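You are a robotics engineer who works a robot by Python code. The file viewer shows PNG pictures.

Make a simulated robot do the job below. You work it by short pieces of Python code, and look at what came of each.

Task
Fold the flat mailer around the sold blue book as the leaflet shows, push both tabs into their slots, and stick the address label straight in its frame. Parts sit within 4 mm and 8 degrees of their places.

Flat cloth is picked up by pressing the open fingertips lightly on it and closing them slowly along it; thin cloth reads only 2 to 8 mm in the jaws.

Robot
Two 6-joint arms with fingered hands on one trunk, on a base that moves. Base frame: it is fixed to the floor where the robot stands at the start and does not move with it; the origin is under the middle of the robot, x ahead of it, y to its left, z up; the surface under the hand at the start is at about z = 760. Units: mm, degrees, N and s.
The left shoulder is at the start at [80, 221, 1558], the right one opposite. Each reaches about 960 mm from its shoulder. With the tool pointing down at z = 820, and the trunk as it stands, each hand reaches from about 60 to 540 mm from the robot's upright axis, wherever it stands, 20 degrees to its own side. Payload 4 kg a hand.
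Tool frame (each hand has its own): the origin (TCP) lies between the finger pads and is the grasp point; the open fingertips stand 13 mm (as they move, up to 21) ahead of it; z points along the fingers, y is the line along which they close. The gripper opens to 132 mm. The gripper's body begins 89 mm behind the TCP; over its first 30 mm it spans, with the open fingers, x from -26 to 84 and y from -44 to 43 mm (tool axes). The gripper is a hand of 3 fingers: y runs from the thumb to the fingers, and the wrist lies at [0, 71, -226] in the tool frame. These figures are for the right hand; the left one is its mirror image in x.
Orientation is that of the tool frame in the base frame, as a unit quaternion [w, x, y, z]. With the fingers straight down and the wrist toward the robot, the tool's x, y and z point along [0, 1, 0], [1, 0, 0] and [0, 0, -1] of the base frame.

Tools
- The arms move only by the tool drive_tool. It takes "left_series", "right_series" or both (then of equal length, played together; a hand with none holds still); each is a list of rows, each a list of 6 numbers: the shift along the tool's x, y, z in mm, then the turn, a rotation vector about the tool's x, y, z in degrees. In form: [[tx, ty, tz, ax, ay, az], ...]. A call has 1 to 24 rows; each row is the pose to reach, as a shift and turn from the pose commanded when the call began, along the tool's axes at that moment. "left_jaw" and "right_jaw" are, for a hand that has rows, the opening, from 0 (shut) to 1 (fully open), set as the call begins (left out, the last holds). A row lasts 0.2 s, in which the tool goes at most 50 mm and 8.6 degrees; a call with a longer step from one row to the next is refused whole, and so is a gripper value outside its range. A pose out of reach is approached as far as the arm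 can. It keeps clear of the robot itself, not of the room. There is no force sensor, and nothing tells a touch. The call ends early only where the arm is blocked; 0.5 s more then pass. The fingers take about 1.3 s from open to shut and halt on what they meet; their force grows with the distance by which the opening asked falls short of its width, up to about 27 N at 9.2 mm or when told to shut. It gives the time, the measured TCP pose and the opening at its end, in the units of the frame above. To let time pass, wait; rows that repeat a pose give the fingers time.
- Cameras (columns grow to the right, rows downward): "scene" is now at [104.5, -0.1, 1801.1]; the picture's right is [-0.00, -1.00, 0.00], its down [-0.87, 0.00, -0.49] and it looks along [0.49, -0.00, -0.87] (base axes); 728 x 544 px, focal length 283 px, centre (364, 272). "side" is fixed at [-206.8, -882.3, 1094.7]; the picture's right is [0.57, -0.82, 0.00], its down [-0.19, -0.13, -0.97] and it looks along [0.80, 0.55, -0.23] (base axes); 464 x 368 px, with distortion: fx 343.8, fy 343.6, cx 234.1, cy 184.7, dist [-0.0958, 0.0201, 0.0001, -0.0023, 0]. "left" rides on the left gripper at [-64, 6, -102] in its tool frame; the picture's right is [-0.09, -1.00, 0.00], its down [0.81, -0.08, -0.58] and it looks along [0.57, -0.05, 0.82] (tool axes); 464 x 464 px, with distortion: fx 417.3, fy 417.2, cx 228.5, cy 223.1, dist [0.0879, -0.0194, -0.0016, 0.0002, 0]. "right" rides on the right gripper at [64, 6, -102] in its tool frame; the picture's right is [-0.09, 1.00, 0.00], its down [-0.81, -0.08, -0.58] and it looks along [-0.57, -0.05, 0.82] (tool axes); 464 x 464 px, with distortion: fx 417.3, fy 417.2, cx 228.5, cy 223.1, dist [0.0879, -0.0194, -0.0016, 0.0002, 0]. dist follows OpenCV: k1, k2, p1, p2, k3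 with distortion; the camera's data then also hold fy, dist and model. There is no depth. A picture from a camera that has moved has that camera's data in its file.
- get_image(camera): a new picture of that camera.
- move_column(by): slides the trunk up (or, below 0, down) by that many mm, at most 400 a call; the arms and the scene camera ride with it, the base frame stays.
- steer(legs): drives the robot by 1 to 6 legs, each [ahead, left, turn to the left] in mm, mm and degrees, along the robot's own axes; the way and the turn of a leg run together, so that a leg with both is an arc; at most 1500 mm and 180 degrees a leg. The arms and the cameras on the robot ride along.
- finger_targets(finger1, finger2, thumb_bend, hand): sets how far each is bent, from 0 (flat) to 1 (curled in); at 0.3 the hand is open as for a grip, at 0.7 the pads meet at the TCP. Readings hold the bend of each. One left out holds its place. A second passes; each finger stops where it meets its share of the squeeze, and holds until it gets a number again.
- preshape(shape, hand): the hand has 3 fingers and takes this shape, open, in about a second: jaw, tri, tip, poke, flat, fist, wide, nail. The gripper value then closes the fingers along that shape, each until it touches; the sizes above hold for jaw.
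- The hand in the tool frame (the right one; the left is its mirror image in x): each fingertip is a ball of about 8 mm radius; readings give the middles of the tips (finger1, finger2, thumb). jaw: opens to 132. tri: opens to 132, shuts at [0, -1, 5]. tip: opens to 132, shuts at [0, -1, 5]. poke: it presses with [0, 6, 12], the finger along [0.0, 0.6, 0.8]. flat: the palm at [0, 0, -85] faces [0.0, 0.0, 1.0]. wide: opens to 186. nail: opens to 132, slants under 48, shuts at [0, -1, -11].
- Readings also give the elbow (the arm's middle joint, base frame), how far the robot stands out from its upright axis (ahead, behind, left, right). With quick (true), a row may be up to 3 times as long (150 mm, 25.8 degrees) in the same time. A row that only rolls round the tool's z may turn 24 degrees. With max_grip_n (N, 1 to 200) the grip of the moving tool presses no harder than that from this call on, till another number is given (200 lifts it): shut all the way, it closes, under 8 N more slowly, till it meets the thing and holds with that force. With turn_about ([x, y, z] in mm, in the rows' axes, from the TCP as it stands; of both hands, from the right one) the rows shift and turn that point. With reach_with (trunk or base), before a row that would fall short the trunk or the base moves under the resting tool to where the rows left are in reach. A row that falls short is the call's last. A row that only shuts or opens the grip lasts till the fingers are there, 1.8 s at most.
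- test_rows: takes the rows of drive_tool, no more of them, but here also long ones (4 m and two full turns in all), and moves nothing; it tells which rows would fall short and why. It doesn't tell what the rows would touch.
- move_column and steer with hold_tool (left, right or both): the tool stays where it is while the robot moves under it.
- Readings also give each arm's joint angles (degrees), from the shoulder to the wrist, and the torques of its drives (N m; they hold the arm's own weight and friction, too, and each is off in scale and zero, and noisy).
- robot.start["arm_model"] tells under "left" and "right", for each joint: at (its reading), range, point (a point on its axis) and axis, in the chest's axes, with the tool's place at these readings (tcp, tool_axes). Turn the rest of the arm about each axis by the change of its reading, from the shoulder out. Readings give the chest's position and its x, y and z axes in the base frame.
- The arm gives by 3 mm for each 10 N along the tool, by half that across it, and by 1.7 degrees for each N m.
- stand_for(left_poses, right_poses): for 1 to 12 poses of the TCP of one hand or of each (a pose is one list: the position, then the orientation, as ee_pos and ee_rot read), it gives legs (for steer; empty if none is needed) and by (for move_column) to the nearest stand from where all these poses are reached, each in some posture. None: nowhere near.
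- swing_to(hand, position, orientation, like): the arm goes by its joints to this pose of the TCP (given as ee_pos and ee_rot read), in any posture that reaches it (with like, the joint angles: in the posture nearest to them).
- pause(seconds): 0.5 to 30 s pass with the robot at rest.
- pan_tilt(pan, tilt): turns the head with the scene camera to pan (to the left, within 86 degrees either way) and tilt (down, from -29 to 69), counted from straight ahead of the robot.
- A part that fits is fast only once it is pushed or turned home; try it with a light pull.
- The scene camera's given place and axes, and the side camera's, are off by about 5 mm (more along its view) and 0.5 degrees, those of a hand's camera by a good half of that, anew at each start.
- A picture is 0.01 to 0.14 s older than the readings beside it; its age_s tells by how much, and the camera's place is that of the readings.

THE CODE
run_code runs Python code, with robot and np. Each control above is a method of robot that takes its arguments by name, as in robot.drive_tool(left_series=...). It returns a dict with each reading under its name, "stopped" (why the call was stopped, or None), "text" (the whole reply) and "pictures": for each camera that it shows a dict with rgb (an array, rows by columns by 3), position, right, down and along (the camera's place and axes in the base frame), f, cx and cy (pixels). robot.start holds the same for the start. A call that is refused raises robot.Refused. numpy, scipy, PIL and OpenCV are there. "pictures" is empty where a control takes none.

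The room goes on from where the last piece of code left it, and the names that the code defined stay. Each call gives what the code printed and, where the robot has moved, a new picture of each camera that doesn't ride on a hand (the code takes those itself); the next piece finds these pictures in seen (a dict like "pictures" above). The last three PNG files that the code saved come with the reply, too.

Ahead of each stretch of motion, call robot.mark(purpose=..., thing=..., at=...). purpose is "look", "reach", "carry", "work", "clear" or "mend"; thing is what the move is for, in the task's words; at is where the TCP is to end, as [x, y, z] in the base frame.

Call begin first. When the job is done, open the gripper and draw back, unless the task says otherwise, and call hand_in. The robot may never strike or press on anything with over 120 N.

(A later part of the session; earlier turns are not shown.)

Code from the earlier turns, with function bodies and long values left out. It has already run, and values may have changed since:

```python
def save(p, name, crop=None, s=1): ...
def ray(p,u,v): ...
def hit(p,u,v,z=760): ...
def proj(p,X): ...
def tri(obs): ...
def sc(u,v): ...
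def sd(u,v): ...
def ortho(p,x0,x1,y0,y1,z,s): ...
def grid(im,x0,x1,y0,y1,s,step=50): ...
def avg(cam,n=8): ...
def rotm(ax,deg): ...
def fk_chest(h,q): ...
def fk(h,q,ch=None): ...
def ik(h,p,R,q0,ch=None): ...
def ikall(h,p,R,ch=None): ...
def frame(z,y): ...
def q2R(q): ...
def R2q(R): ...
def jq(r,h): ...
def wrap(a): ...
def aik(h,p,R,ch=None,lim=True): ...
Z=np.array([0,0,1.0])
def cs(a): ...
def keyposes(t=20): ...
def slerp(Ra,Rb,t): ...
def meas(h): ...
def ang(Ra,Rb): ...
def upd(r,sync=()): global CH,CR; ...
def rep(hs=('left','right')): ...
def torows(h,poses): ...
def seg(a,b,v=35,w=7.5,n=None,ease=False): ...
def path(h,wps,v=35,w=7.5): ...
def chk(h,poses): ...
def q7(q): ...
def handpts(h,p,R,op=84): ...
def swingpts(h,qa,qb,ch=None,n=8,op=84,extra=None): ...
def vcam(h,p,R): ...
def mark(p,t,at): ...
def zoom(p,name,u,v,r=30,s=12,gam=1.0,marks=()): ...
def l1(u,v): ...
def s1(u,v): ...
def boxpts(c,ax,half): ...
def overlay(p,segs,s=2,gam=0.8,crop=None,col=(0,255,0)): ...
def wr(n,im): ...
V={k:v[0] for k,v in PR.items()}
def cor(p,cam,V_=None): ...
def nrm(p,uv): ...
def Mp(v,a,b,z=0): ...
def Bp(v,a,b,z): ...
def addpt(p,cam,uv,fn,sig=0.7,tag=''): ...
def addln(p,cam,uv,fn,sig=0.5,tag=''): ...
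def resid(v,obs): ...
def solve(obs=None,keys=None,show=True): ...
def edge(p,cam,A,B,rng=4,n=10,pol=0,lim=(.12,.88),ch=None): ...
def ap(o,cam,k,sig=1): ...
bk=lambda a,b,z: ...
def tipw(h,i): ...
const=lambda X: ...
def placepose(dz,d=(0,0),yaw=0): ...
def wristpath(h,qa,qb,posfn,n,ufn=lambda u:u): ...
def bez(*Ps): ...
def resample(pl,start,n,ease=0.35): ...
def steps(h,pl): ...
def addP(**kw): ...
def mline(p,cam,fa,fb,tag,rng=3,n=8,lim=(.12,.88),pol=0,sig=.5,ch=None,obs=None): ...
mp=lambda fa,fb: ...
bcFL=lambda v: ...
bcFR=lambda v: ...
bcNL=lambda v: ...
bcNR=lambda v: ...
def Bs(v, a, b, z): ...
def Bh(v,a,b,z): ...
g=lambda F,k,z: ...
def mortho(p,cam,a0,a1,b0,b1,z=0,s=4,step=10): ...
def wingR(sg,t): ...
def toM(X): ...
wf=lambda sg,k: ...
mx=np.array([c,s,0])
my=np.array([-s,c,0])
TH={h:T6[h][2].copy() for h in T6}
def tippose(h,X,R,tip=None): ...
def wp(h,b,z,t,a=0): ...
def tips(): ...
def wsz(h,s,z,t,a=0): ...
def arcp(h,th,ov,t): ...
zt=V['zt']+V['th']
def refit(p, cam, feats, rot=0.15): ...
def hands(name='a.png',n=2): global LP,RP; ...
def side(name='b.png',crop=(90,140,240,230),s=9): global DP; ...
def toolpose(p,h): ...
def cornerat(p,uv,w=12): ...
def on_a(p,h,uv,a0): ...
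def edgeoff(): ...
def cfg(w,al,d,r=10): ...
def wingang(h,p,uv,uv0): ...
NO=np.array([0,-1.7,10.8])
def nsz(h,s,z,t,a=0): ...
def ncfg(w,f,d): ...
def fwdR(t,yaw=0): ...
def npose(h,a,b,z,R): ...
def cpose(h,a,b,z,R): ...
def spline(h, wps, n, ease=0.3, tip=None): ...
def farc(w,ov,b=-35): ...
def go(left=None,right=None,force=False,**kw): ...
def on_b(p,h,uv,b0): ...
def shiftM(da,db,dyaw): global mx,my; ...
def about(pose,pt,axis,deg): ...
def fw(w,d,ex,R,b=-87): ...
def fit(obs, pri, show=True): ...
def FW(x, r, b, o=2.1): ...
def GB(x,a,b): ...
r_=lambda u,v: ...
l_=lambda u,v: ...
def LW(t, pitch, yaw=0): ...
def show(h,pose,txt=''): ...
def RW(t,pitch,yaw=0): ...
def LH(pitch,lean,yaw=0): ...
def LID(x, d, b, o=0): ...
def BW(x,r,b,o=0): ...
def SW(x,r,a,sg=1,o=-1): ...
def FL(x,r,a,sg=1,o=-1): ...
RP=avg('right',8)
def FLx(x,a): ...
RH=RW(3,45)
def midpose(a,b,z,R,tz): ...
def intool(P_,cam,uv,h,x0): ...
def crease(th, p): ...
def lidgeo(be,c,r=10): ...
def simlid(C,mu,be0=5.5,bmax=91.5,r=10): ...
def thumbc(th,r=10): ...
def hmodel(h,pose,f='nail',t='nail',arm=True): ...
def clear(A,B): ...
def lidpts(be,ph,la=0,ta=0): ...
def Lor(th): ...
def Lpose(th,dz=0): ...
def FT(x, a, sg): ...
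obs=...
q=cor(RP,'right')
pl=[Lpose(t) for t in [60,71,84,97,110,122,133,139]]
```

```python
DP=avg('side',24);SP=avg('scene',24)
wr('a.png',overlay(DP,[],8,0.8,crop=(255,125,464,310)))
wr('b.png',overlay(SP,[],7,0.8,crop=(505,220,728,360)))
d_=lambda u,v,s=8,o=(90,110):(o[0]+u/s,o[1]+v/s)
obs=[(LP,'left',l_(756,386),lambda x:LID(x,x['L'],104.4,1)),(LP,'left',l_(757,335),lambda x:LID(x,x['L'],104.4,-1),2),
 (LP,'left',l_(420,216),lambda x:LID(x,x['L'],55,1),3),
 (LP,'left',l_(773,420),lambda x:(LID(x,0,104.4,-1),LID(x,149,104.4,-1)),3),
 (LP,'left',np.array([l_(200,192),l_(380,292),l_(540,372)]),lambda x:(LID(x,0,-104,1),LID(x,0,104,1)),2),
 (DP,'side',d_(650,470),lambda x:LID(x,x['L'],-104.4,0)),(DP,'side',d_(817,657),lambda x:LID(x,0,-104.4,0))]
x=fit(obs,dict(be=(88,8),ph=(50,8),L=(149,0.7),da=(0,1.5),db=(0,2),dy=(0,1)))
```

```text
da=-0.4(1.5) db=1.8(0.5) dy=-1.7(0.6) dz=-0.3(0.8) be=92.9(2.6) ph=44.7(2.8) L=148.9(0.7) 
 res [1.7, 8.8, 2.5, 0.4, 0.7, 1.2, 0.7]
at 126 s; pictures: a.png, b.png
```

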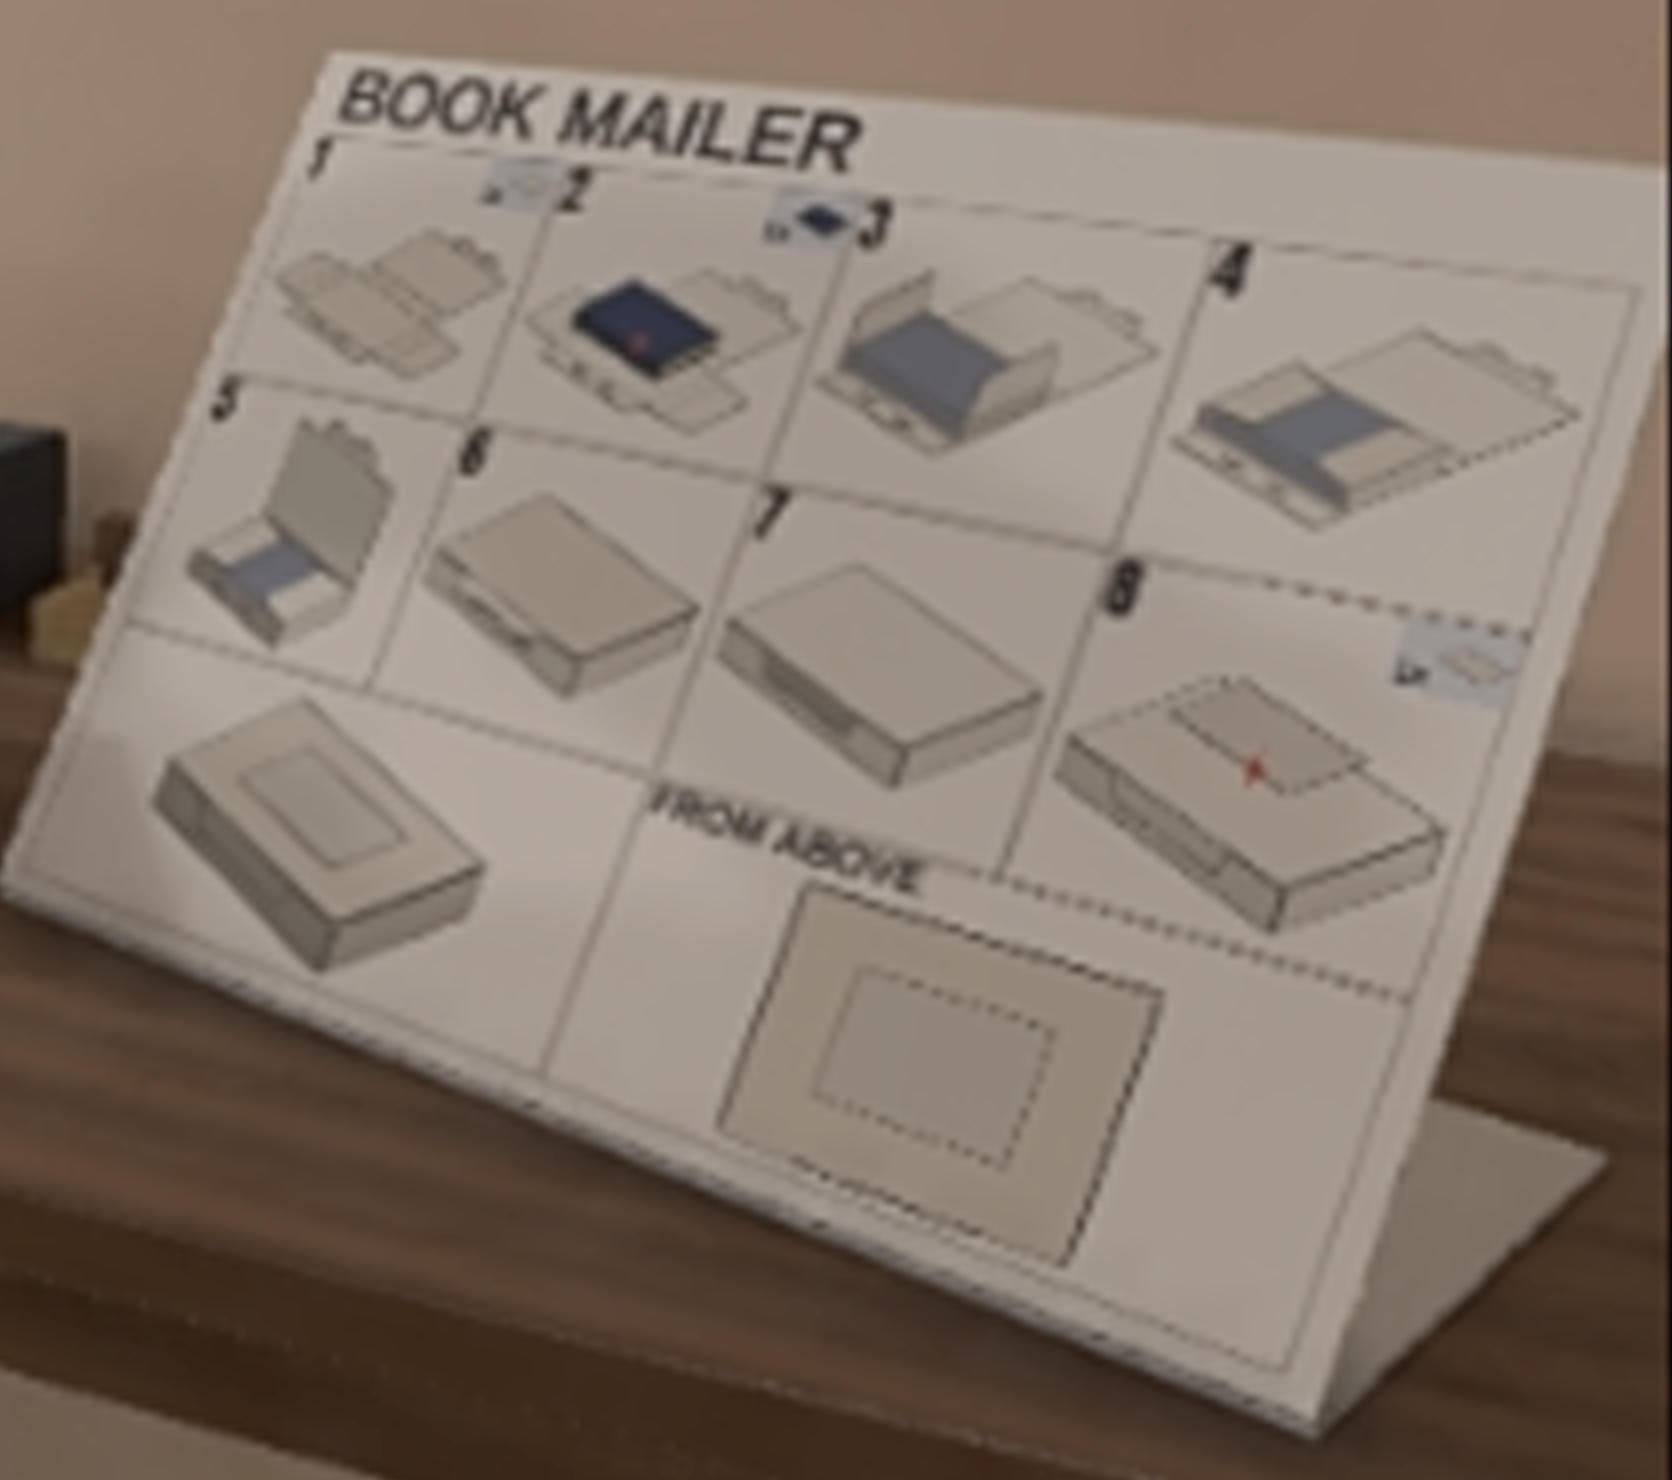

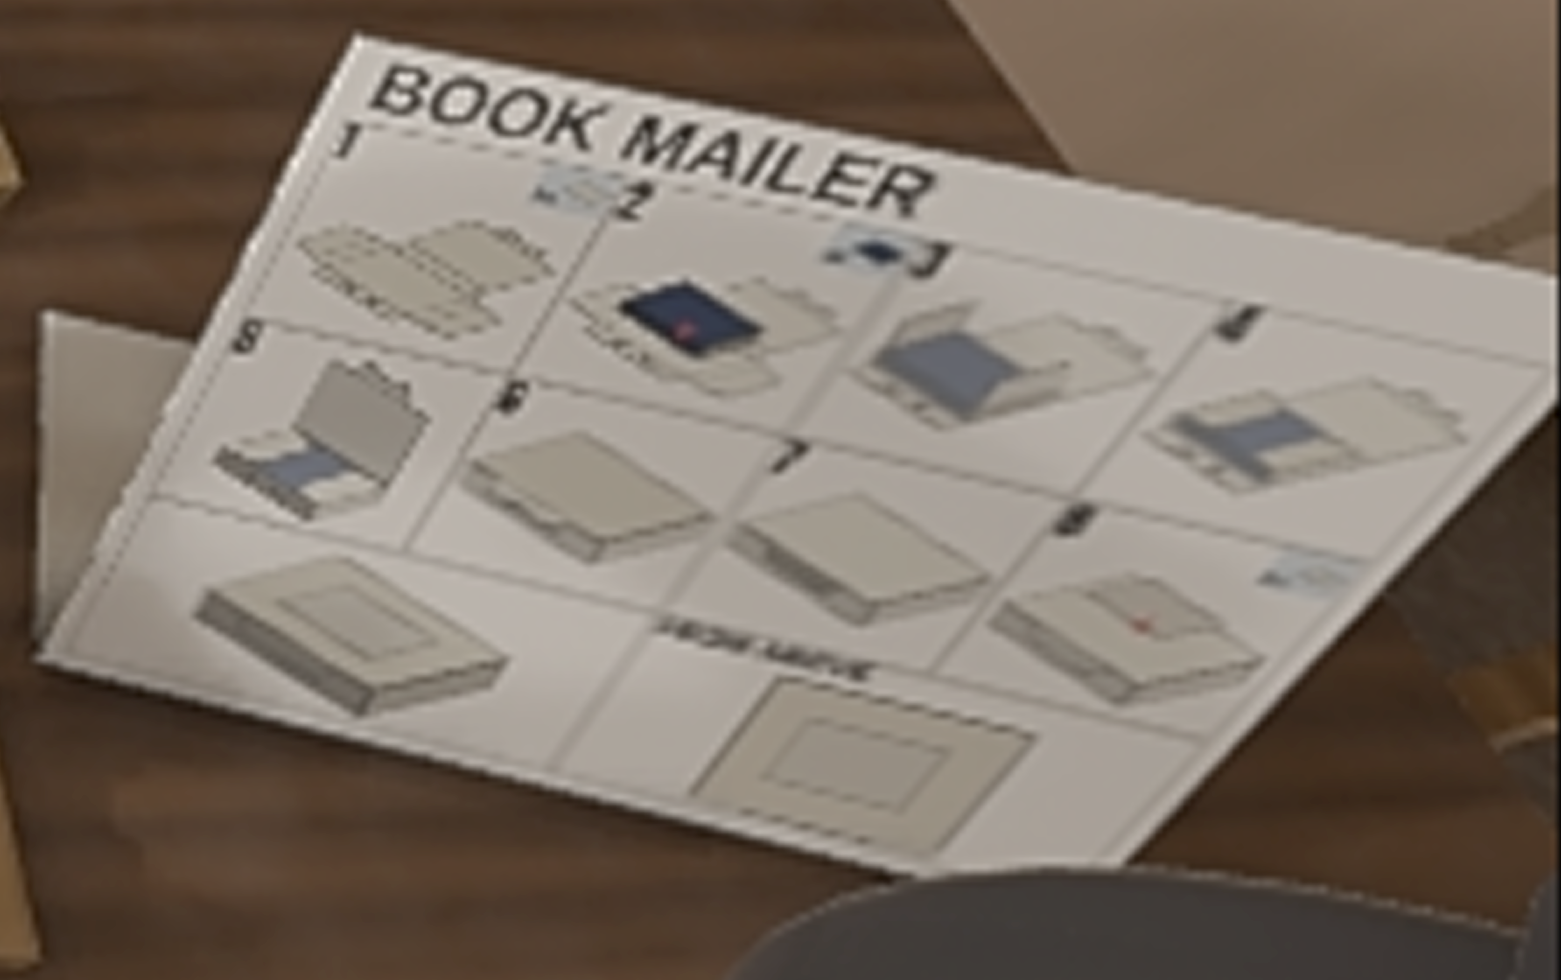

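```python
def RD(lean,pitch=0,yaw=0): return rotm(Z,yaw)@rotm(my,-pitch)@rotm(mx,lean)@frame(-Z,-mx)
for lean in (0,10,20,30):
    for z in (60,22):
        show('right',midpose(-8,-80,z,RD(lean),-10),'lean %d z %d'%(lean,z))
for lean in (20,35,50):
    R=rotm(mx,lean)@frame(-Z,mx);show('right',midpose(-8,-80,22,R,-10),'y=+a lean %d'%lean)
for t,p,yw in [(28,20,50),(28,10,50),(20,20,50),(35,20,45),(28,25,60)]:
    for b in (32,-32):
        ps=cpose('left',-103,b,25,LW(t,p,yw));show('left',ps,str((t,p,yw,b)))
        print('     clear',clear(hmodel('left',ps),hmodel('right',midpose(-3,-80,22,RD(20),0),'jaw','jaw')),'cam',toM(ps[0]+ps[1]@np.array([-64,6,-102])).round(0),'fingers',toM(np.array([ps[0]+ps[1]@np.array([x0,31,-11.5]) for x0 in (-12,12)])).round(0).tolist())
```

```text
lean 0 z 60 q [ -18.   -2.  107.   -8.  -65. -168.] wristM [-79. -80. 276.] wristW [ 514. -105. 1039.]
lean 0 z 22 q [ -18.   -3.  101.   -8.  -59. -167.] wristM [-79. -80. 238.] wristW [ 514. -105. 1001.]
lean 10 z 60 q [ -12.   -3.  107.    5.  -63. -172.] wristM [ -79. -118.  273.] wristW [ 519. -143. 1036.]
lean 10 z 22 q [ -12.   -3.  101.    5.  -57. -172.] wristM [ -79. -118.  235.] wristW [ 519. -143.  998.]
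lean 20 z 60 q [  -7.   -3.  106.   18.  -62. -176.] wristM [ -79. -154.  263.] wristW [ 524. -179. 1026.]
lean 20 z 22 q [  -7.   -4.  100.   19.  -56. -178.] wristM [ -79. -154.  225.] wristW [ 524. -179.  988.]
lean 30 z 60 q [ -1.  -3. 103.  31. -61. 180.] wristM [ -79. -188.  247.] wristW [ 528. -213. 1010.]
lean 30 z 22 q [ -1.  -3.  97.  33. -56. 176.] wristM [ -79. -188.  209.] wristW [ 528. -213.  972.]
y=+a lean 20 q [  -7.   19.   71.   20. -130.   -0.] wristM [  63. -154.  225.] wristW [ 664. -161.  988.]
y=+a lean 35 q [  -1.   20.   65.   29. -129.  -10.] wristM [  63. -204.  199.] wristW [ 671. -211.  962.]
y=+a lean 50 q [   4.   23.   54.   35. -128.  -21.] wristM [  63. -245.  161.] wristW [ 676. -252.  924.]
(28, 20, 50, 32) q [ -48.   -0.  100.  -17. -116.   12.] wristM [-164.  -23.  247.] wristW [ 423.  -60. 1010.]
     clear (28, 'f-12.1', 'f-12.1') cam [-171.  -33.   94.] fingers [[-75.0, -19.0, 47.0], [-61.0, -2.0, 55.0]]
(28, 20, 50, -32) q [ -53.    8.   90.  -16. -116.   17.] wristM [-164.  -87.  247.] wristW [ 431. -123. 1010.]
     clear (-33, 'wrist', 'arm') cam [-171.  -97.   94.] fingers [[-75.0, -83.0, 47.0], [-61.0, -66.0, 55.0]]
(28, 10, 50, 32) q [ -42.   -2.  103.   -8. -115.    7.] wristM [-138.    7.  258.] wristW [ 445.  -26. 1021.]
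     clear (35, 'f-12.1', 'f-12.1') cam [-162.  -23.  109.] fingers [[-72.0, -16.0, 51.0], [-57.0, 2.0, 55.0]]
(28, 10, 50, -32) q [ -47.    6.   94.   -7. -114.   14.] wristM [-138.  -57.  258.] wristW [ 453.  -90. 1021.]
     clear (-15, 'f-12.2', 'f-12.1') cam [-162.  -87.  109.] fingers [[-72.0, -80.0, 51.0], [-57.0, -62.0, 55.0]]
(20, 20, 50, 32) q [ -46.    4.   94.  -16. -123.   11.] wristM [-138.  -44.  246.] wristW [ 451.  -77. 1009.]
     clear (11, 'wrist', 'arm') cam [-161.  -42.   94.] fingers [[-71.0, -20.0, 40.0], [-56.0, -2.0, 48.0]]
(20, 20, 50, -32) q [ -51.   13.   84.  -13. -121.   17.] wristM [-138. -108.  246.] wristW [ 459. -141. 1009.]
     clear (-51, 'wrist', 'arm') cam [-161. -106.   94.] fingers [[-71.0, -84.0, 40.0], [-56.0, -66.0, 48.0]]
(35, 20, 45, 32) q [ -48.   -6.  105.  -19. -107.    7.] wristM [-188.    3.  244.] wristW [ 396.  -36. 1007.]
     clear (31, 'f-12.1', 'f-12.1') cam [-184.  -18.   92.] fingers [[-84.0, -20.0, 53.0], [-68.0, -4.0, 62.0]]
(35, 20, 45, -32) q [ -54.    2.   96.  -19. -108.   12.] wristM [-188.  -61.  244.] wristW [ 404. -100. 1007.]
     clear (-13, 'f+12.1', 'f-12.0') cam [-184.  -82.   92.] fingers [[-84.0, -84.0, 53.0], [-68.0, -68.0, 62.0]]
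(28, 25, 60, 32) q [ -50.    3.   95.  -18. -119.   24.] wristM [-163.  -49.  239.] wristW [ 428.  -86. 1002.]
     clear (4, 'wrist', 'arm') cam [-161.  -49.   85.] fingers [[-68.0, -15.0, 45.0], [-57.0, 3.0, 55.0]]
(28, 25, 60, -32) q [ -54.   11.   84.  -16. -119.   29.] wristM [-163. -113.  239.] wristW [ 435. -149. 1002.]
     clear (-60, 'wrist', 'arm') cam [-161. -113.   85.] fingers [[-68.0, -79.0, 45.0], [-57.0, -61.0, 55.0]]
at 126 s; pictures: none, as the robot has not moved
```

```python
def jawF(y):
    z=np.interp(y,[8,25,45,58,69,74,90,100],[5,9,10,8,5.8,5,-4,-11]);sl=np.interp(y,[8,60,80,100],[0,0,6,18]);c,s=cs(sl)
    j1=(y-22*s,z-22*c);j2=(np.interp(y,[8,60,100],[45,62,74]),np.interp(y,[8,60,100],[-42,-51,-66]))
    return [(28,-92),j2,j1,(y,z)]
def jawT(y): return [(-a,b) for a,b in jawF(y)]
for lean in (15,20,25,30):
    show('left',midpose(-8,84,23,LH(0,lean),-10),'pinch lean %d'%lean)
    show('left',cpose('left',-47,86,48,LH(-5,lean)),'pivot end')
HP=hmodel('left',midpose(-3,82,22,LH(0,22),0),jawF(82),jawT(82))
def rpose(a,b,z,R,y=14): return (Mp(V,a,b,z)-R@np.array([0,-y,np.interp(y,[8,25,45],[5,9,10])]),R)
for t,yw in [(50,0),(50,15),(55,10),(60,0),(60,10),(65,10)]:
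    for a,b,z in ((-55,-35,48),(-103,-32,25),(-103,32,25),(-106,32,48),(-88,0,18)):
        ps=rpose(a,b,z,fwdR(t,yw));H=hmodel('right',ps,jawF(14),jawT(14))
        print((t,yw),(a,b,z),aik('right',*ps)[0].round(0) if aik('right',*ps) else None,clear(H,HP),'minz %.0f'%min(toM(s[1])[2]-s[2] for s in H))
```

```text
pinch lean 15 q [ -19.   -7.  104.   -7.  -56. -147.] wristM [-79. 140. 232.] wristW [487. 113. 995.]
pivot end q [ -22.  -14.  115.   -6.  -65. -145.] wristM [-129.  144.  262.] wristW [ 437.  110. 1025.]
pinch lean 20 q [ -16.   -8.  104.   -1.  -52. -149.] wristM [-79. 158. 226.] wristW [485. 131. 989.]
pivot end q [ -19.  -15.  116.   -0.  -61. -147.] wristM [-129.  162.  256.] wristW [ 434.  129. 1019.]
pinch lean 25 q [ -13.   -9.  104.    6.  -49. -152.] wristM [-79. 175. 219.] wristW [483. 148. 982.]
pivot end q [ -16.  -16.  115.    6.  -58. -150.] wristM [-129.  180.  249.] wristW [ 432.  147. 1012.]
pinch lean 30 q [ -10.  -10.  103.   14.  -47. -156.] wristM [-79. 192. 210.] wristW [481. 164. 973.]
pivot end q [ -12.  -17.  115.   14.  -55. -154.] wristM [-129.  197.  240.] wristW [ 430.  164. 1003.]
(50, 0) (-55, -35, 48) [-31. -15. 116.  -4. -92.  24.] (72, 'cam', 'f+12.0') minz 40
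(50, 0) (-103, -32, 25) [-37. -22. 118.  -5. -87.  29.] (76, 'f+12.2', 'f+12.2') minz 16
(50, 0) (-103, 32, 25) [-48. -16. 113.  -6. -90.  41.] (15, 'f+12.2', 'f+12.2') minz 16
(50, 0) (-106, 32, 48) [-48. -16. 117.  -6. -94.  40.] (24, 'f+12.2', 'f+12.1') minz 40
(50, 0) (-88, 0, 18) [-41. -17. 113.  -5. -88.  34.] (45, 'f+12.2', 'f+12.2') minz 10
(50, 15) (-55, -35, 48) [-25. -16. 117.  -0. -91.   3.] (90, 'f+12.2', 'f+12.1') minz 40
(50, 15) (-103, -32, 25) [-29. -23. 119.  -1. -86.   7.] (72, 'f+12.2', 'f+12.2') minz 16
(50, 15) (-103, 32, 25) [-42. -18. 115.  -3. -88.  20.] (12, 'f+12.2', 'f+12.2') minz 16
(50, 15) (-106, 32, 48) [-43. -19. 119.  -3. -91.  20.] (21, 'f+12.2', 'f+12.1') minz 40
(50, 15) (-88, 0, 18) [-34. -19. 115.  -2. -86.  12.] (40, 'f+12.2', 'f+12.2') minz 10
(55, 10) (-55, -35, 48) [-28. -19. 118.  -3. -84.  11.] (90, 'cam', 'f+12.0') minz 38
(55, 10) (-103, -32, 25) [-33. -26. 118.  -4. -79.  16.] (74, 'f+12.2', 'f+12.2') minz 15
(55, 10) (-103, 32, 25) [-46. -20. 115.  -7. -82.  29.] (14, 'f+12.2', 'f+12.2') minz 15
(55, 10) (-106, 32, 48) [-47. -21. 119.  -7. -85.  29.] (23, 'f+12.2', 'f+12.1') minz 38
(55, 10) (-88, 0, 18) [-38. -21. 114.  -5. -79.  21.] (42, 'f+12.2', 'f+12.2') minz 8
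(60, 0) (-55, -35, 48) [-34. -20. 116.  -9. -79.  28.] (74, 'cam', 'f+12.0') minz 33
(60, 0) (-103, -32, 25) [-41. -26. 117. -11. -74.  36.] (77, 'f+12.2', 'f+12.2') minz 10
(60, 0) (-103, 32, 25) [-53. -20. 112. -14. -79.  47.] (17, 'f+12.2', 'f+12.2') minz 10
(60, 0) (-106, 32, 48) [-54. -20. 116. -14. -83.  47.] (26, 'f+12.2', 'f+12.1') minz 33
(60, 0) (-88, 0, 18) [-45. -21. 112. -13. -75.  40.] (45, 'f+12.2', 'f+12.2') minz 3
(60, 10) (-55, -35, 48) [-28. -22. 117.  -4. -76.  12.] (91, 'f+12.1', 'f+12.1') minz 33
(60, 10) (-103, -32, 25) [-34. -28. 118.  -6. -71.  18.] (75, 'f+12.2', 'f+12.2') minz 10
(60, 10) (-103, 32, 25) [-48. -22. 114. -10. -75.  32.] (15, 'f+12.2', 'f+12.2') minz 10
(60, 10) (-106, 32, 48) [-49. -23. 118. -10. -78.  32.] (24, 'f+12.2', 'f+12.1') minz 33
(60, 10) (-88, 0, 18) [-40. -23. 114.  -8. -72.  24.] (42, 'f+12.2', 'f+12.2') minz 3
(65, 10) (-55, -35, 48) [-29. -24. 117.  -5. -68.  13.] (91, 'f+12.1', 'f+12.1') minz 28
(65, 10) (-103, -32, 25) [-36. -30. 116.  -9. -63.  21.] (75, 'f+12.2', 'f+12.2') minz 5
(65, 10) (-103, 32, 25) [-50. -24. 113. -14. -68.  36.] (17, 'f+12.2', 'f+12.1') minz 5
(65, 10) (-106, 32, 48) [-51. -25. 117. -14. -72.  36.] (26, 'f+12.2', 'f+12.1') minz 28
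(65, 10) (-88, 0, 18) [-41. -25. 112. -11. -65.  27.] (43, 'f+12.2', 'f+12.2') minz -2
at 126 s; pictures: none, as the robot has not moved
```

```python
TH['left']=np.array([0,-32,-12.])
def lowpt(R,no=NO,hw=4):
    n=R@no;return max(8.2,-n[2]+hw*abs(R[2,0]))
def Lhold(R,a=-47.5,b=86,zh=38,comp=1.5):
    return cpose('left',a,b,36+(zh-36)*(72.5-a)/149.5+1.05+lowpt(R)-comp,R)
RT=fwdR(52,12)
R0=RH
fr=[0,0,0,0.04,0.11,0.19]
mids=[(-24,0,47),(-35,0,57),(-60,-3,63),(-92,-11,68),(-125,-22,73),(-148,-32,77)]
pr1=[midpose(*m_,slerp(R0,RT,f),7) for m_,f in zip(mids,fr)]
pl1=[Lpose(t,1.0) for t in (139,140.5,144,150,157,163)]
# second call
st=pr1[-1];Rh=rpose(-55,-35,60,RT)
n=14;pr2=[]
bz=bez((-148,-32,77),(-175,-42,84),(-130,-42,92),toM(Rh[0]+RT@np.array([0,0,7])))
for i in range(1,n+1):
    u=i/n;ue=0.5*u+0.5*u*u*(3-2*u);pr2.append(midpose(*bz(ue**1.3),slerp(st[1],RT,min(1,u*n/11.)),7))
Ra=Lor(180);Rb=LH(-3,22);print(ang(Ra,Rb))
pl2=[]
ths_=[169,174,177.5]
for i in range(1,n+1):
    R=slerp(Ra,Rb,i/n)
    if i<=3: c=thumbc(ths_[i-1]);pl2.append(cpose('left',c[0],86,c[1]+lowpt(R)-9.5,R))
    else: pl2.append(Lhold(R))
thl=[139,140.5,144,150,157,163]+ths_+[179.2]*(n-3)
chk('right',pr1+pr2);chk('left',pl1+pl2);print(steps('right',pr1+pr2),steps('left',pl1+pl2))
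for i,(a_,b_,th) in enumerate(zip(pl1+pl2,pr1+pr2,thl)):
    y=65 if i<6 else max(14,65-8*(i-6))
    HL=hmodel('left',a_,'wide');HR=hmodel('right',b_,jawF(y),jawT(y));Lp=lidpts(91,th-91)
    print(i,'hands',clear(HL,HR),'R-lid',clear(HR,Lp),'L-lid',clear([a for a in HL if a[0] not in('t.2',)],Lp),'Rminz %.0f'%min(toM(s[1])[2]-s[2] for s in HR),toM(a_[0]+a_[1]@TH['left']).round(1))
```

```text
87.36432627365723
right 20 rows; end q [-26.34 -17.06 119.38  -1.4  -90.59   7.08] bad []
left 20 rows; end q [ -19.03  -17.03  116.43    0.28  -57.39 -146.47] bad []
(np.float64(35.172283497836375), np.float64(6.580882286962096)) (np.float64(15.443928543525855), np.float64(6.240309019546952))
0 hands (37, 'cam', 'wrist') R-lid (19, 'palm', 'lid') L-lid (7, 't.1', 'lid') Rminz 33 [-10.7  86.  125.5]
1 hands (37, 't.2', 'f-12.1') R-lid (20, 'f-12.0', 'lid') L-lid (7, 't.1', 'lid') Rminz 43 [-13.1  86.  123.1]
2 hands (44, 't.2', 'f-12.2') R-lid (23, 'f-12.0', 'lid') L-lid (7, 't.1', 'lid') Rminz 49 [-18.5  86.  117.4]
3 hands (53, 't.2', 'f-12.2') R-lid (20, 'f-12.1', 'lid') L-lid (7, 't.1', 'lid') Rminz 54 [-26.7  86.  106.8]
4 hands (74, 't.2', 'f-12.2') R-lid (14, 'f-12.2', 'lid') L-lid (6, 't.1', 'lid') Rminz 54 [-34.7  86.   93.8]
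5 hands (83, 'f-12.1', 'f-12.1') R-lid (23, 'f-12.2', 'lid') L-lid (6, 't.1', 'lid') Rminz 53 [-40.  86.  82.]
6 hands (55, 'f-12.1', 'f-12.2') R-lid (33, 'f-12.2', 'lid') L-lid (6, 't.1', 'lid') Rminz 48 [-43.9  86.   69.3]
7 hands (31, 'f-12.2', 'f-12.2') R-lid (42, 'f+12.2', 'lid') L-lid (7, 't.1', 'lid') Rminz 46 [-46.1  86.   59.3]
8 hands (9, 'f-12.2', 'f-12.2') R-lid (52, 'f+12.2', 'lid') L-lid (8, 't.1', 'lid') Rminz 46 [-47.1  86.   52.2]
9 hands (-2, 'f-12.2', 'f-12.2') R-lid (56, 't.2', 'lid') L-lid (8, 't.1', 'lid') Rminz 48 [-47.5  86.   47.8]
10 hands (4, 'f-12.2', 'f+12.2') R-lid (54, 't.2', 'lid') L-lid (9, 't.1', 'lid') Rminz 52 [-47.5  86.   48. ]
11 hands (10, 'f-12.2', 'f+12.2') R-lid (51, 't.2', 'lid') L-lid (10, 't.1', 'lid') Rminz 57 [-47.5  86.   48.2]
12 hands (13, 'f+12.2', 'f+12.2') R-lid (48, 't.2', 'lid') L-lid (11, 't.1', 'lid') Rminz 64 [-47.5  86.   48.4]
13 hands (20, 'f+12.2', 'f+12.2') R-lid (42, 't.2', 'lid') L-lid (12, 't.1', 'lid') Rminz 66 [-47.5  86.   48.5]
14 hands (35, 'f+12.2', 'f+12.1') R-lid (34, 't.2', 'lid') L-lid (13, 't.1', 'lid') Rminz 65 [-47.5  86.   48.6]
15 hands (56, 'f+12.2', 'f+12.1') R-lid (26, 't.2', 'lid') L-lid (14, 't.1', 'lid') Rminz 64 [-47.5  86.   48.7]
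16 hands (53, 'f+12.1', 'cam') R-lid (22, 't.2', 'lid') L-lid (15, 't.1', 'lid') Rminz 61 [-47.5  86.   48.7]
17 hands (51, 'f+12.1', 'cam') R-lid (19, 't.2', 'lid') L-lid (16, 't.1', 'lid') Rminz 58 [-47.5  86.   48.8]
18 hands (53, 'f+12.0', 'cam') R-lid (16, 't.2', 'lid') L-lid (17, 't.1', 'lid') Rminz 55 [-47.5  86.   48.8]
19 hands (58, 'f+12.0', 'cam') R-lid (13, 't.2', 'lid') L-lid (18, 't.1', 'lid') Rminz 52 [-47.5  86.   48.7]
at 126 s; pictures: none, as the robot has not moved
```

```python
mids=[(-24,0,47),(-35,0,57),(-60,-4,63),(-92,-16,67),(-120,-38,71),(-140,-62,75)]
pr1=[midpose(*m_,slerp(R0,RT,f),7) for m_,f in zip(mids,fr)]
st=pr1[-1];Rh=rpose(-55,-42,60,RT)
pr2=[]
bz=bez(mids[-1],(-172,-105,82),(-140,-85,92),toM(Rh[0]+RT@np.array([0,0,7])))
for i in range(1,n+1):
    u=i/n;ue=0.85*u+0.15*u*u*(3-2*u);pr2.append(midpose(*bz(ue),slerp(st[1],RT,min(1,u*n/11.)),7))
Rm=LW(36,6,-45)
def Lrot(u): return slerp(slerp(Ra,Rm,u),slerp(Rm,Rb,u),u)
pl2=[]
for i in range(1,n+1):
    R=Lrot((i/n)**1.15)
    if i<=3: c=thumbc(ths_[i-1]);pl2.append(cpose('left',c[0],86,c[1]+lowpt(R)-9.5,R))
    else: pl2.append(Lhold(R))
chk('right',pr1+pr2);chk('left',pl1+pl2);print(steps('right',pr1+pr2),steps('left',pl1+pl2))
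for i,(a_,b_,th) in enumerate(zip(pl1+pl2,pr1+pr2,thl)):
    y=65 if i<6 else max(14,65-8*(i-6))
    HL=hmodel('left',a_,'wide');HR=hmodel('right',b_,jawF(y),jawT(y));Lp=lidpts(91,th-91)
    print(i,'hands',clear(HL,HR),'R-lid',clear(HR,Lp),'L-lid',clear([a for a in HL if a[0] not in('t.2',)],Lp),'Rminz %.0f'%min(toM(s[1])[2]-s[2] for s in HR),toM(b_[0]+b_[1]@np.array([0,-y,7])).round(0))
```

```text
right 20 rows; end q [-24.92 -17.42 119.66  -1.11 -90.48   5.7 ] bad []
left 20 rows; end q [ -19.03  -17.03  116.43    0.28  -57.39 -146.47] bad []
(np.float64(35.8870338884428), np.float64(6.580882286962096)) (np.float64(15.338553020152256), np.float64(8.162055653659959))
0 hands (37, 'cam', 'wrist') R-lid (19, 'palm', 'lid') L-lid (7, 't.1', 'lid') Rminz 33 [-22. -65.  45.]
1 hands (37, 't.2', 'f-12.1') R-lid (20, 'f-12.0', 'lid') L-lid (7, 't.1', 'lid') Rminz 43 [-33. -65.  55.]
2 hands (44, 't.2', 'f-12.2') R-lid (23, 'f-12.0', 'lid') L-lid (7, 't.1', 'lid') Rminz 49 [-58. -69.  61.]
3 hands (56, 't.2', 'f-12.2') R-lid (20, 'f-12.1', 'lid') L-lid (7, 't.1', 'lid') Rminz 53 [-92. -81.  62.]
4 hands (79, 't.2', 'f-12.2') R-lid (12, 'f-12.2', 'lid') L-lid (6, 't.1', 'lid') Rminz 52 [-124. -102.   61.]
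5 hands (73, 'f-12.2', 'f-12.2') R-lid (20, 'f-12.2', 'lid') L-lid (6, 't.1', 'lid') Rminz 51 [-148. -124.   59.]
6 hands (51, 'f-12.2', 'f-12.2') R-lid (30, 'f-12.2', 'lid') L-lid (6, 't.1', 'lid') Rminz 47 [-158. -130.   55.]
7 hands (38, 'f-12.2', 'f-12.2') R-lid (41, 'f+12.2', 'lid') L-lid (6, 't.1', 'lid') Rminz 46 [-164. -126.   55.]
8 hands (37, 'f-12.2', 'f-12.2') R-lid (50, 'f+12.2', 'lid') L-lid (7, 't.1', 'lid') Rminz 46 [-167. -121.   56.]
9 hands (44, 'f-12.2', 'f+12.2') R-lid (55, 'f+12.2', 'lid') L-lid (6, 't.1', 'lid') Rminz 48 [-167. -115.   59.]
10 hands (49, 'f-12.2', 'f+12.2') R-lid (55, 'f+12.2', 'lid') L-lid (7, 't.1', 'lid') Rminz 52 [-164. -108.   62.]
11 hands (54, 'f+12.2', 'f+12.2') R-lid (55, 'f+12.2', 'lid') L-lid (7, 't.1', 'lid') Rminz 57 [-158. -101.   67.]
12 hands (55, 'f+12.2', 'f+12.1') R-lid (53, 'f+12.2', 'lid') L-lid (8, 't.1', 'lid') Rminz 63 [-149.  -93.   72.]
13 hands (56, 'f+12.2', 'f+12.1') R-lid (50, 'f+12.2', 'lid') L-lid (10, 't.1', 'lid') Rminz 65 [-139.  -87.   73.]
14 hands (63, 'f+12.2', 'f+12.1') R-lid (44, 't.2', 'lid') L-lid (11, 't.1', 'lid') Rminz 64 [-129.  -81.   72.]
15 hands (67, 'f+12.2', 'cam') R-lid (35, 't.2', 'lid') L-lid (13, 't.1', 'lid') Rminz 63 [-117.  -74.   71.]
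16 hands (62, 'f+12.2', 'cam') R-lid (25, 't.2', 'lid') L-lid (14, 't.1', 'lid') Rminz 61 [-103.  -66.   69.]
17 hands (59, 'f+12.1', 'cam') R-lid (20, 't.2', 'lid') L-lid (15, 't.1', 'lid') Rminz 58 [-88. -58.  66.]
18 hands (62, 'f+12.1', 'cam') R-lid (17, 't.2', 'lid') L-lid (16, 't.1', 'lid') Rminz 55 [-72. -50.  63.]
19 hands (64, 'f+12.0', 'cam') R-lid (13, 't.2', 'lid') L-lid (18, 't.1', 'lid') Rminz 52 [-55. -42.  60.]
at 126 s; pictures: none, as the robot has not moved
```

```python
mark('work','mailer lid',pl2[-1][0])
go(left=pl1,right=pr1)
rep();tips()
hands('a.png'); side('b.png',crop=(90,110,240,230),s=8)
```

```text
left t 128.0 p [535.7  32.3 857.5] err [0.88 0.22 0.65] ang 0.3 w 114.8 q [ -17.    -5.1  114.9   -2.5 -101.9  -66.8] 
   tau [2.11 6.5  5.8  0.14 0.09 0.35] bend [0.06, 0.05, 0.48] tips [[-11.7, 98.8, -8.7], [12.9, 99.1, -9.4], [-0.2, -30.6, -12.3]]
right t 128.0 p [445.3 -96.2 842.1] err [-1.47  0.17 -0.85] ang 0.2 w 120.2 q [-51.4 -29.  124.8 -46.1 -97.3 -22.3] 
   tau [-0.26  0.31  7.73 -0.57 -0.01  0.26] bend [0.39, 0.39, 0.33] tips [[12.3, 59.4, 7.6], [-12.1, 58.3, 8.4], [0.3, -59.7, 8.6]]
left tips in mailer frame (z over board) [[-62.7, -15.0, 163.2], [-38.4, -14.8, 167.4], [-39.4, 85.3, 83.9]]
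right tips in mailer frame (z over board) [[-141.8, -1.3, 80.4], [-124.4, -8.8, 95.8], [-148.3, -118.7, 57.9]]
at 128 s; pictures: scene, side, a.png, b.png
```

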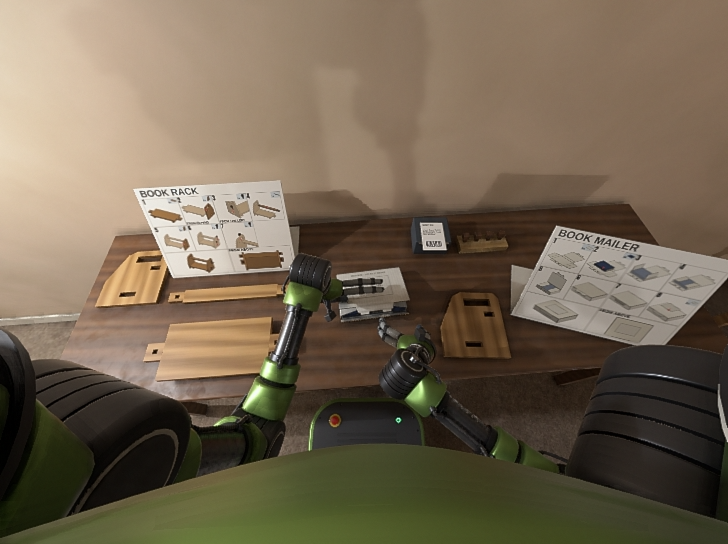

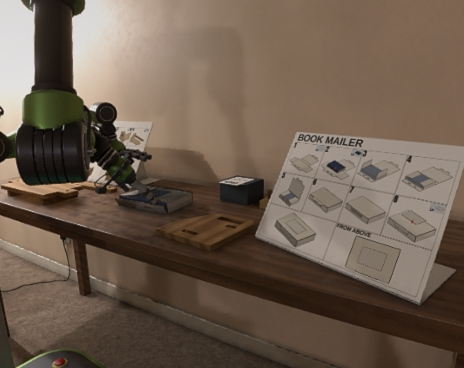

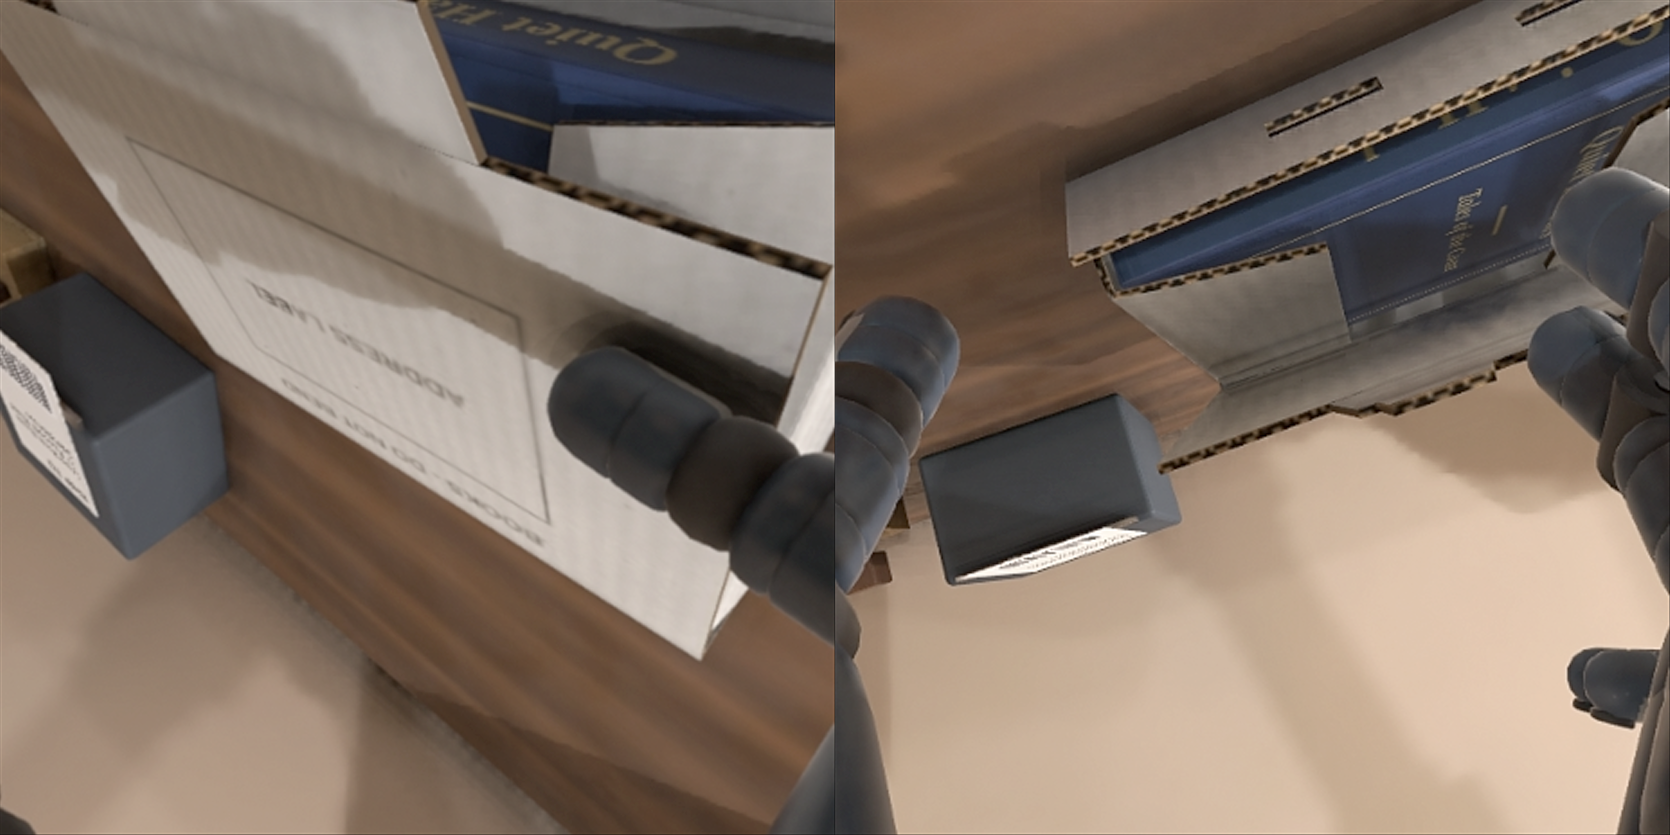

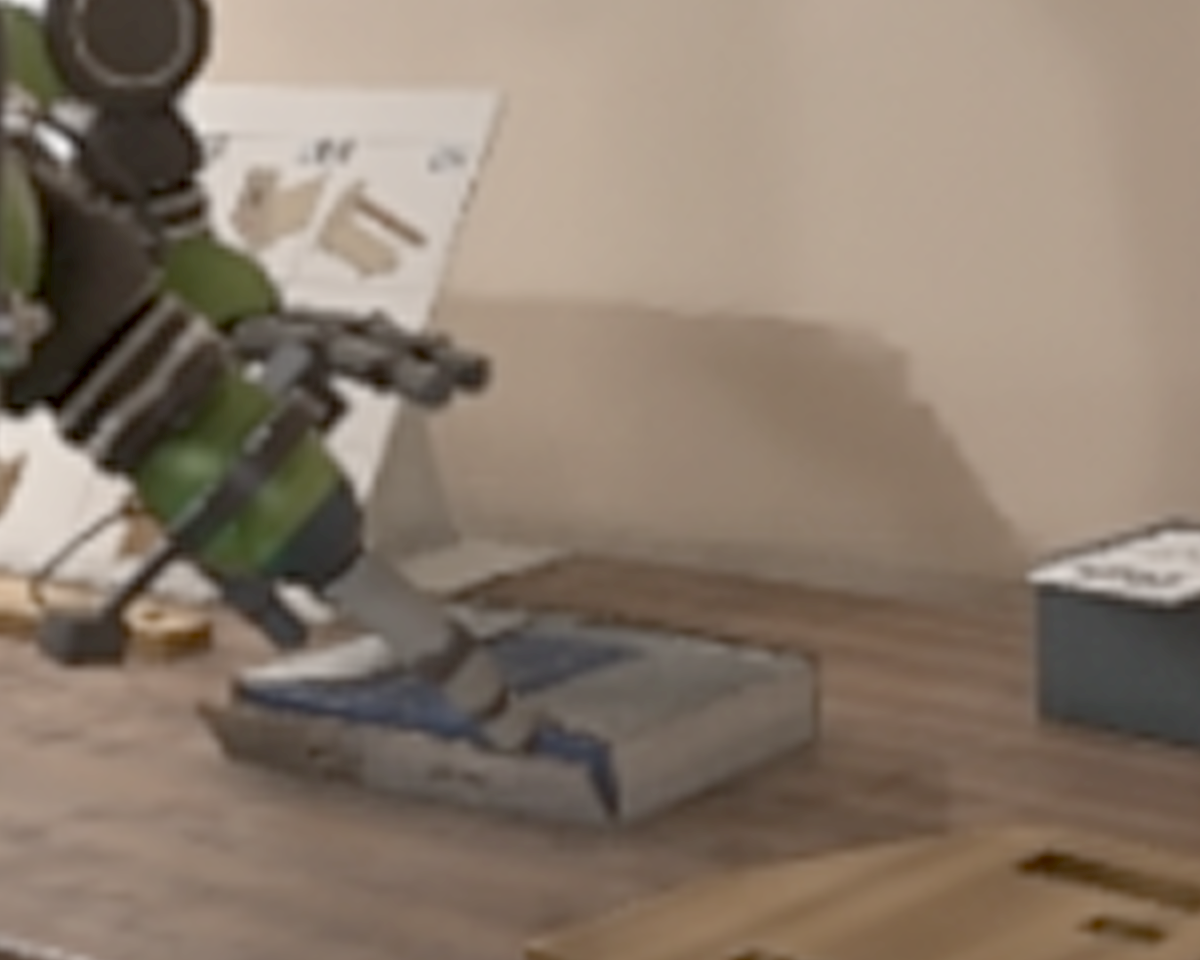

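```python
LP=avg('left',8);RP=avg('right',8);LP163=LP;RP163=RP
wr('a.png',np.vstack([np.hstack([zoom(RP,None,*c,30,10,0.6) for c in ((145,125),(272,60),(400,20))]),np.hstack([zoom(RP,None,*c,30,10,0.6) for c in ((275,155),(200,235),(295,225))])]))
wr('b.png',np.vstack([np.hstack([zoom(LP,None,*c,20,12,0.8) for c in ((72,78),(288,176),(305,290),(135,195))]),np.hstack([zoom(LP,None,*c,20,12,0.8) for c in ((390,360),(444,152),(268,90),(308,72))])]))
```

```text
at 128 s; pictures: a.png, b.png
```

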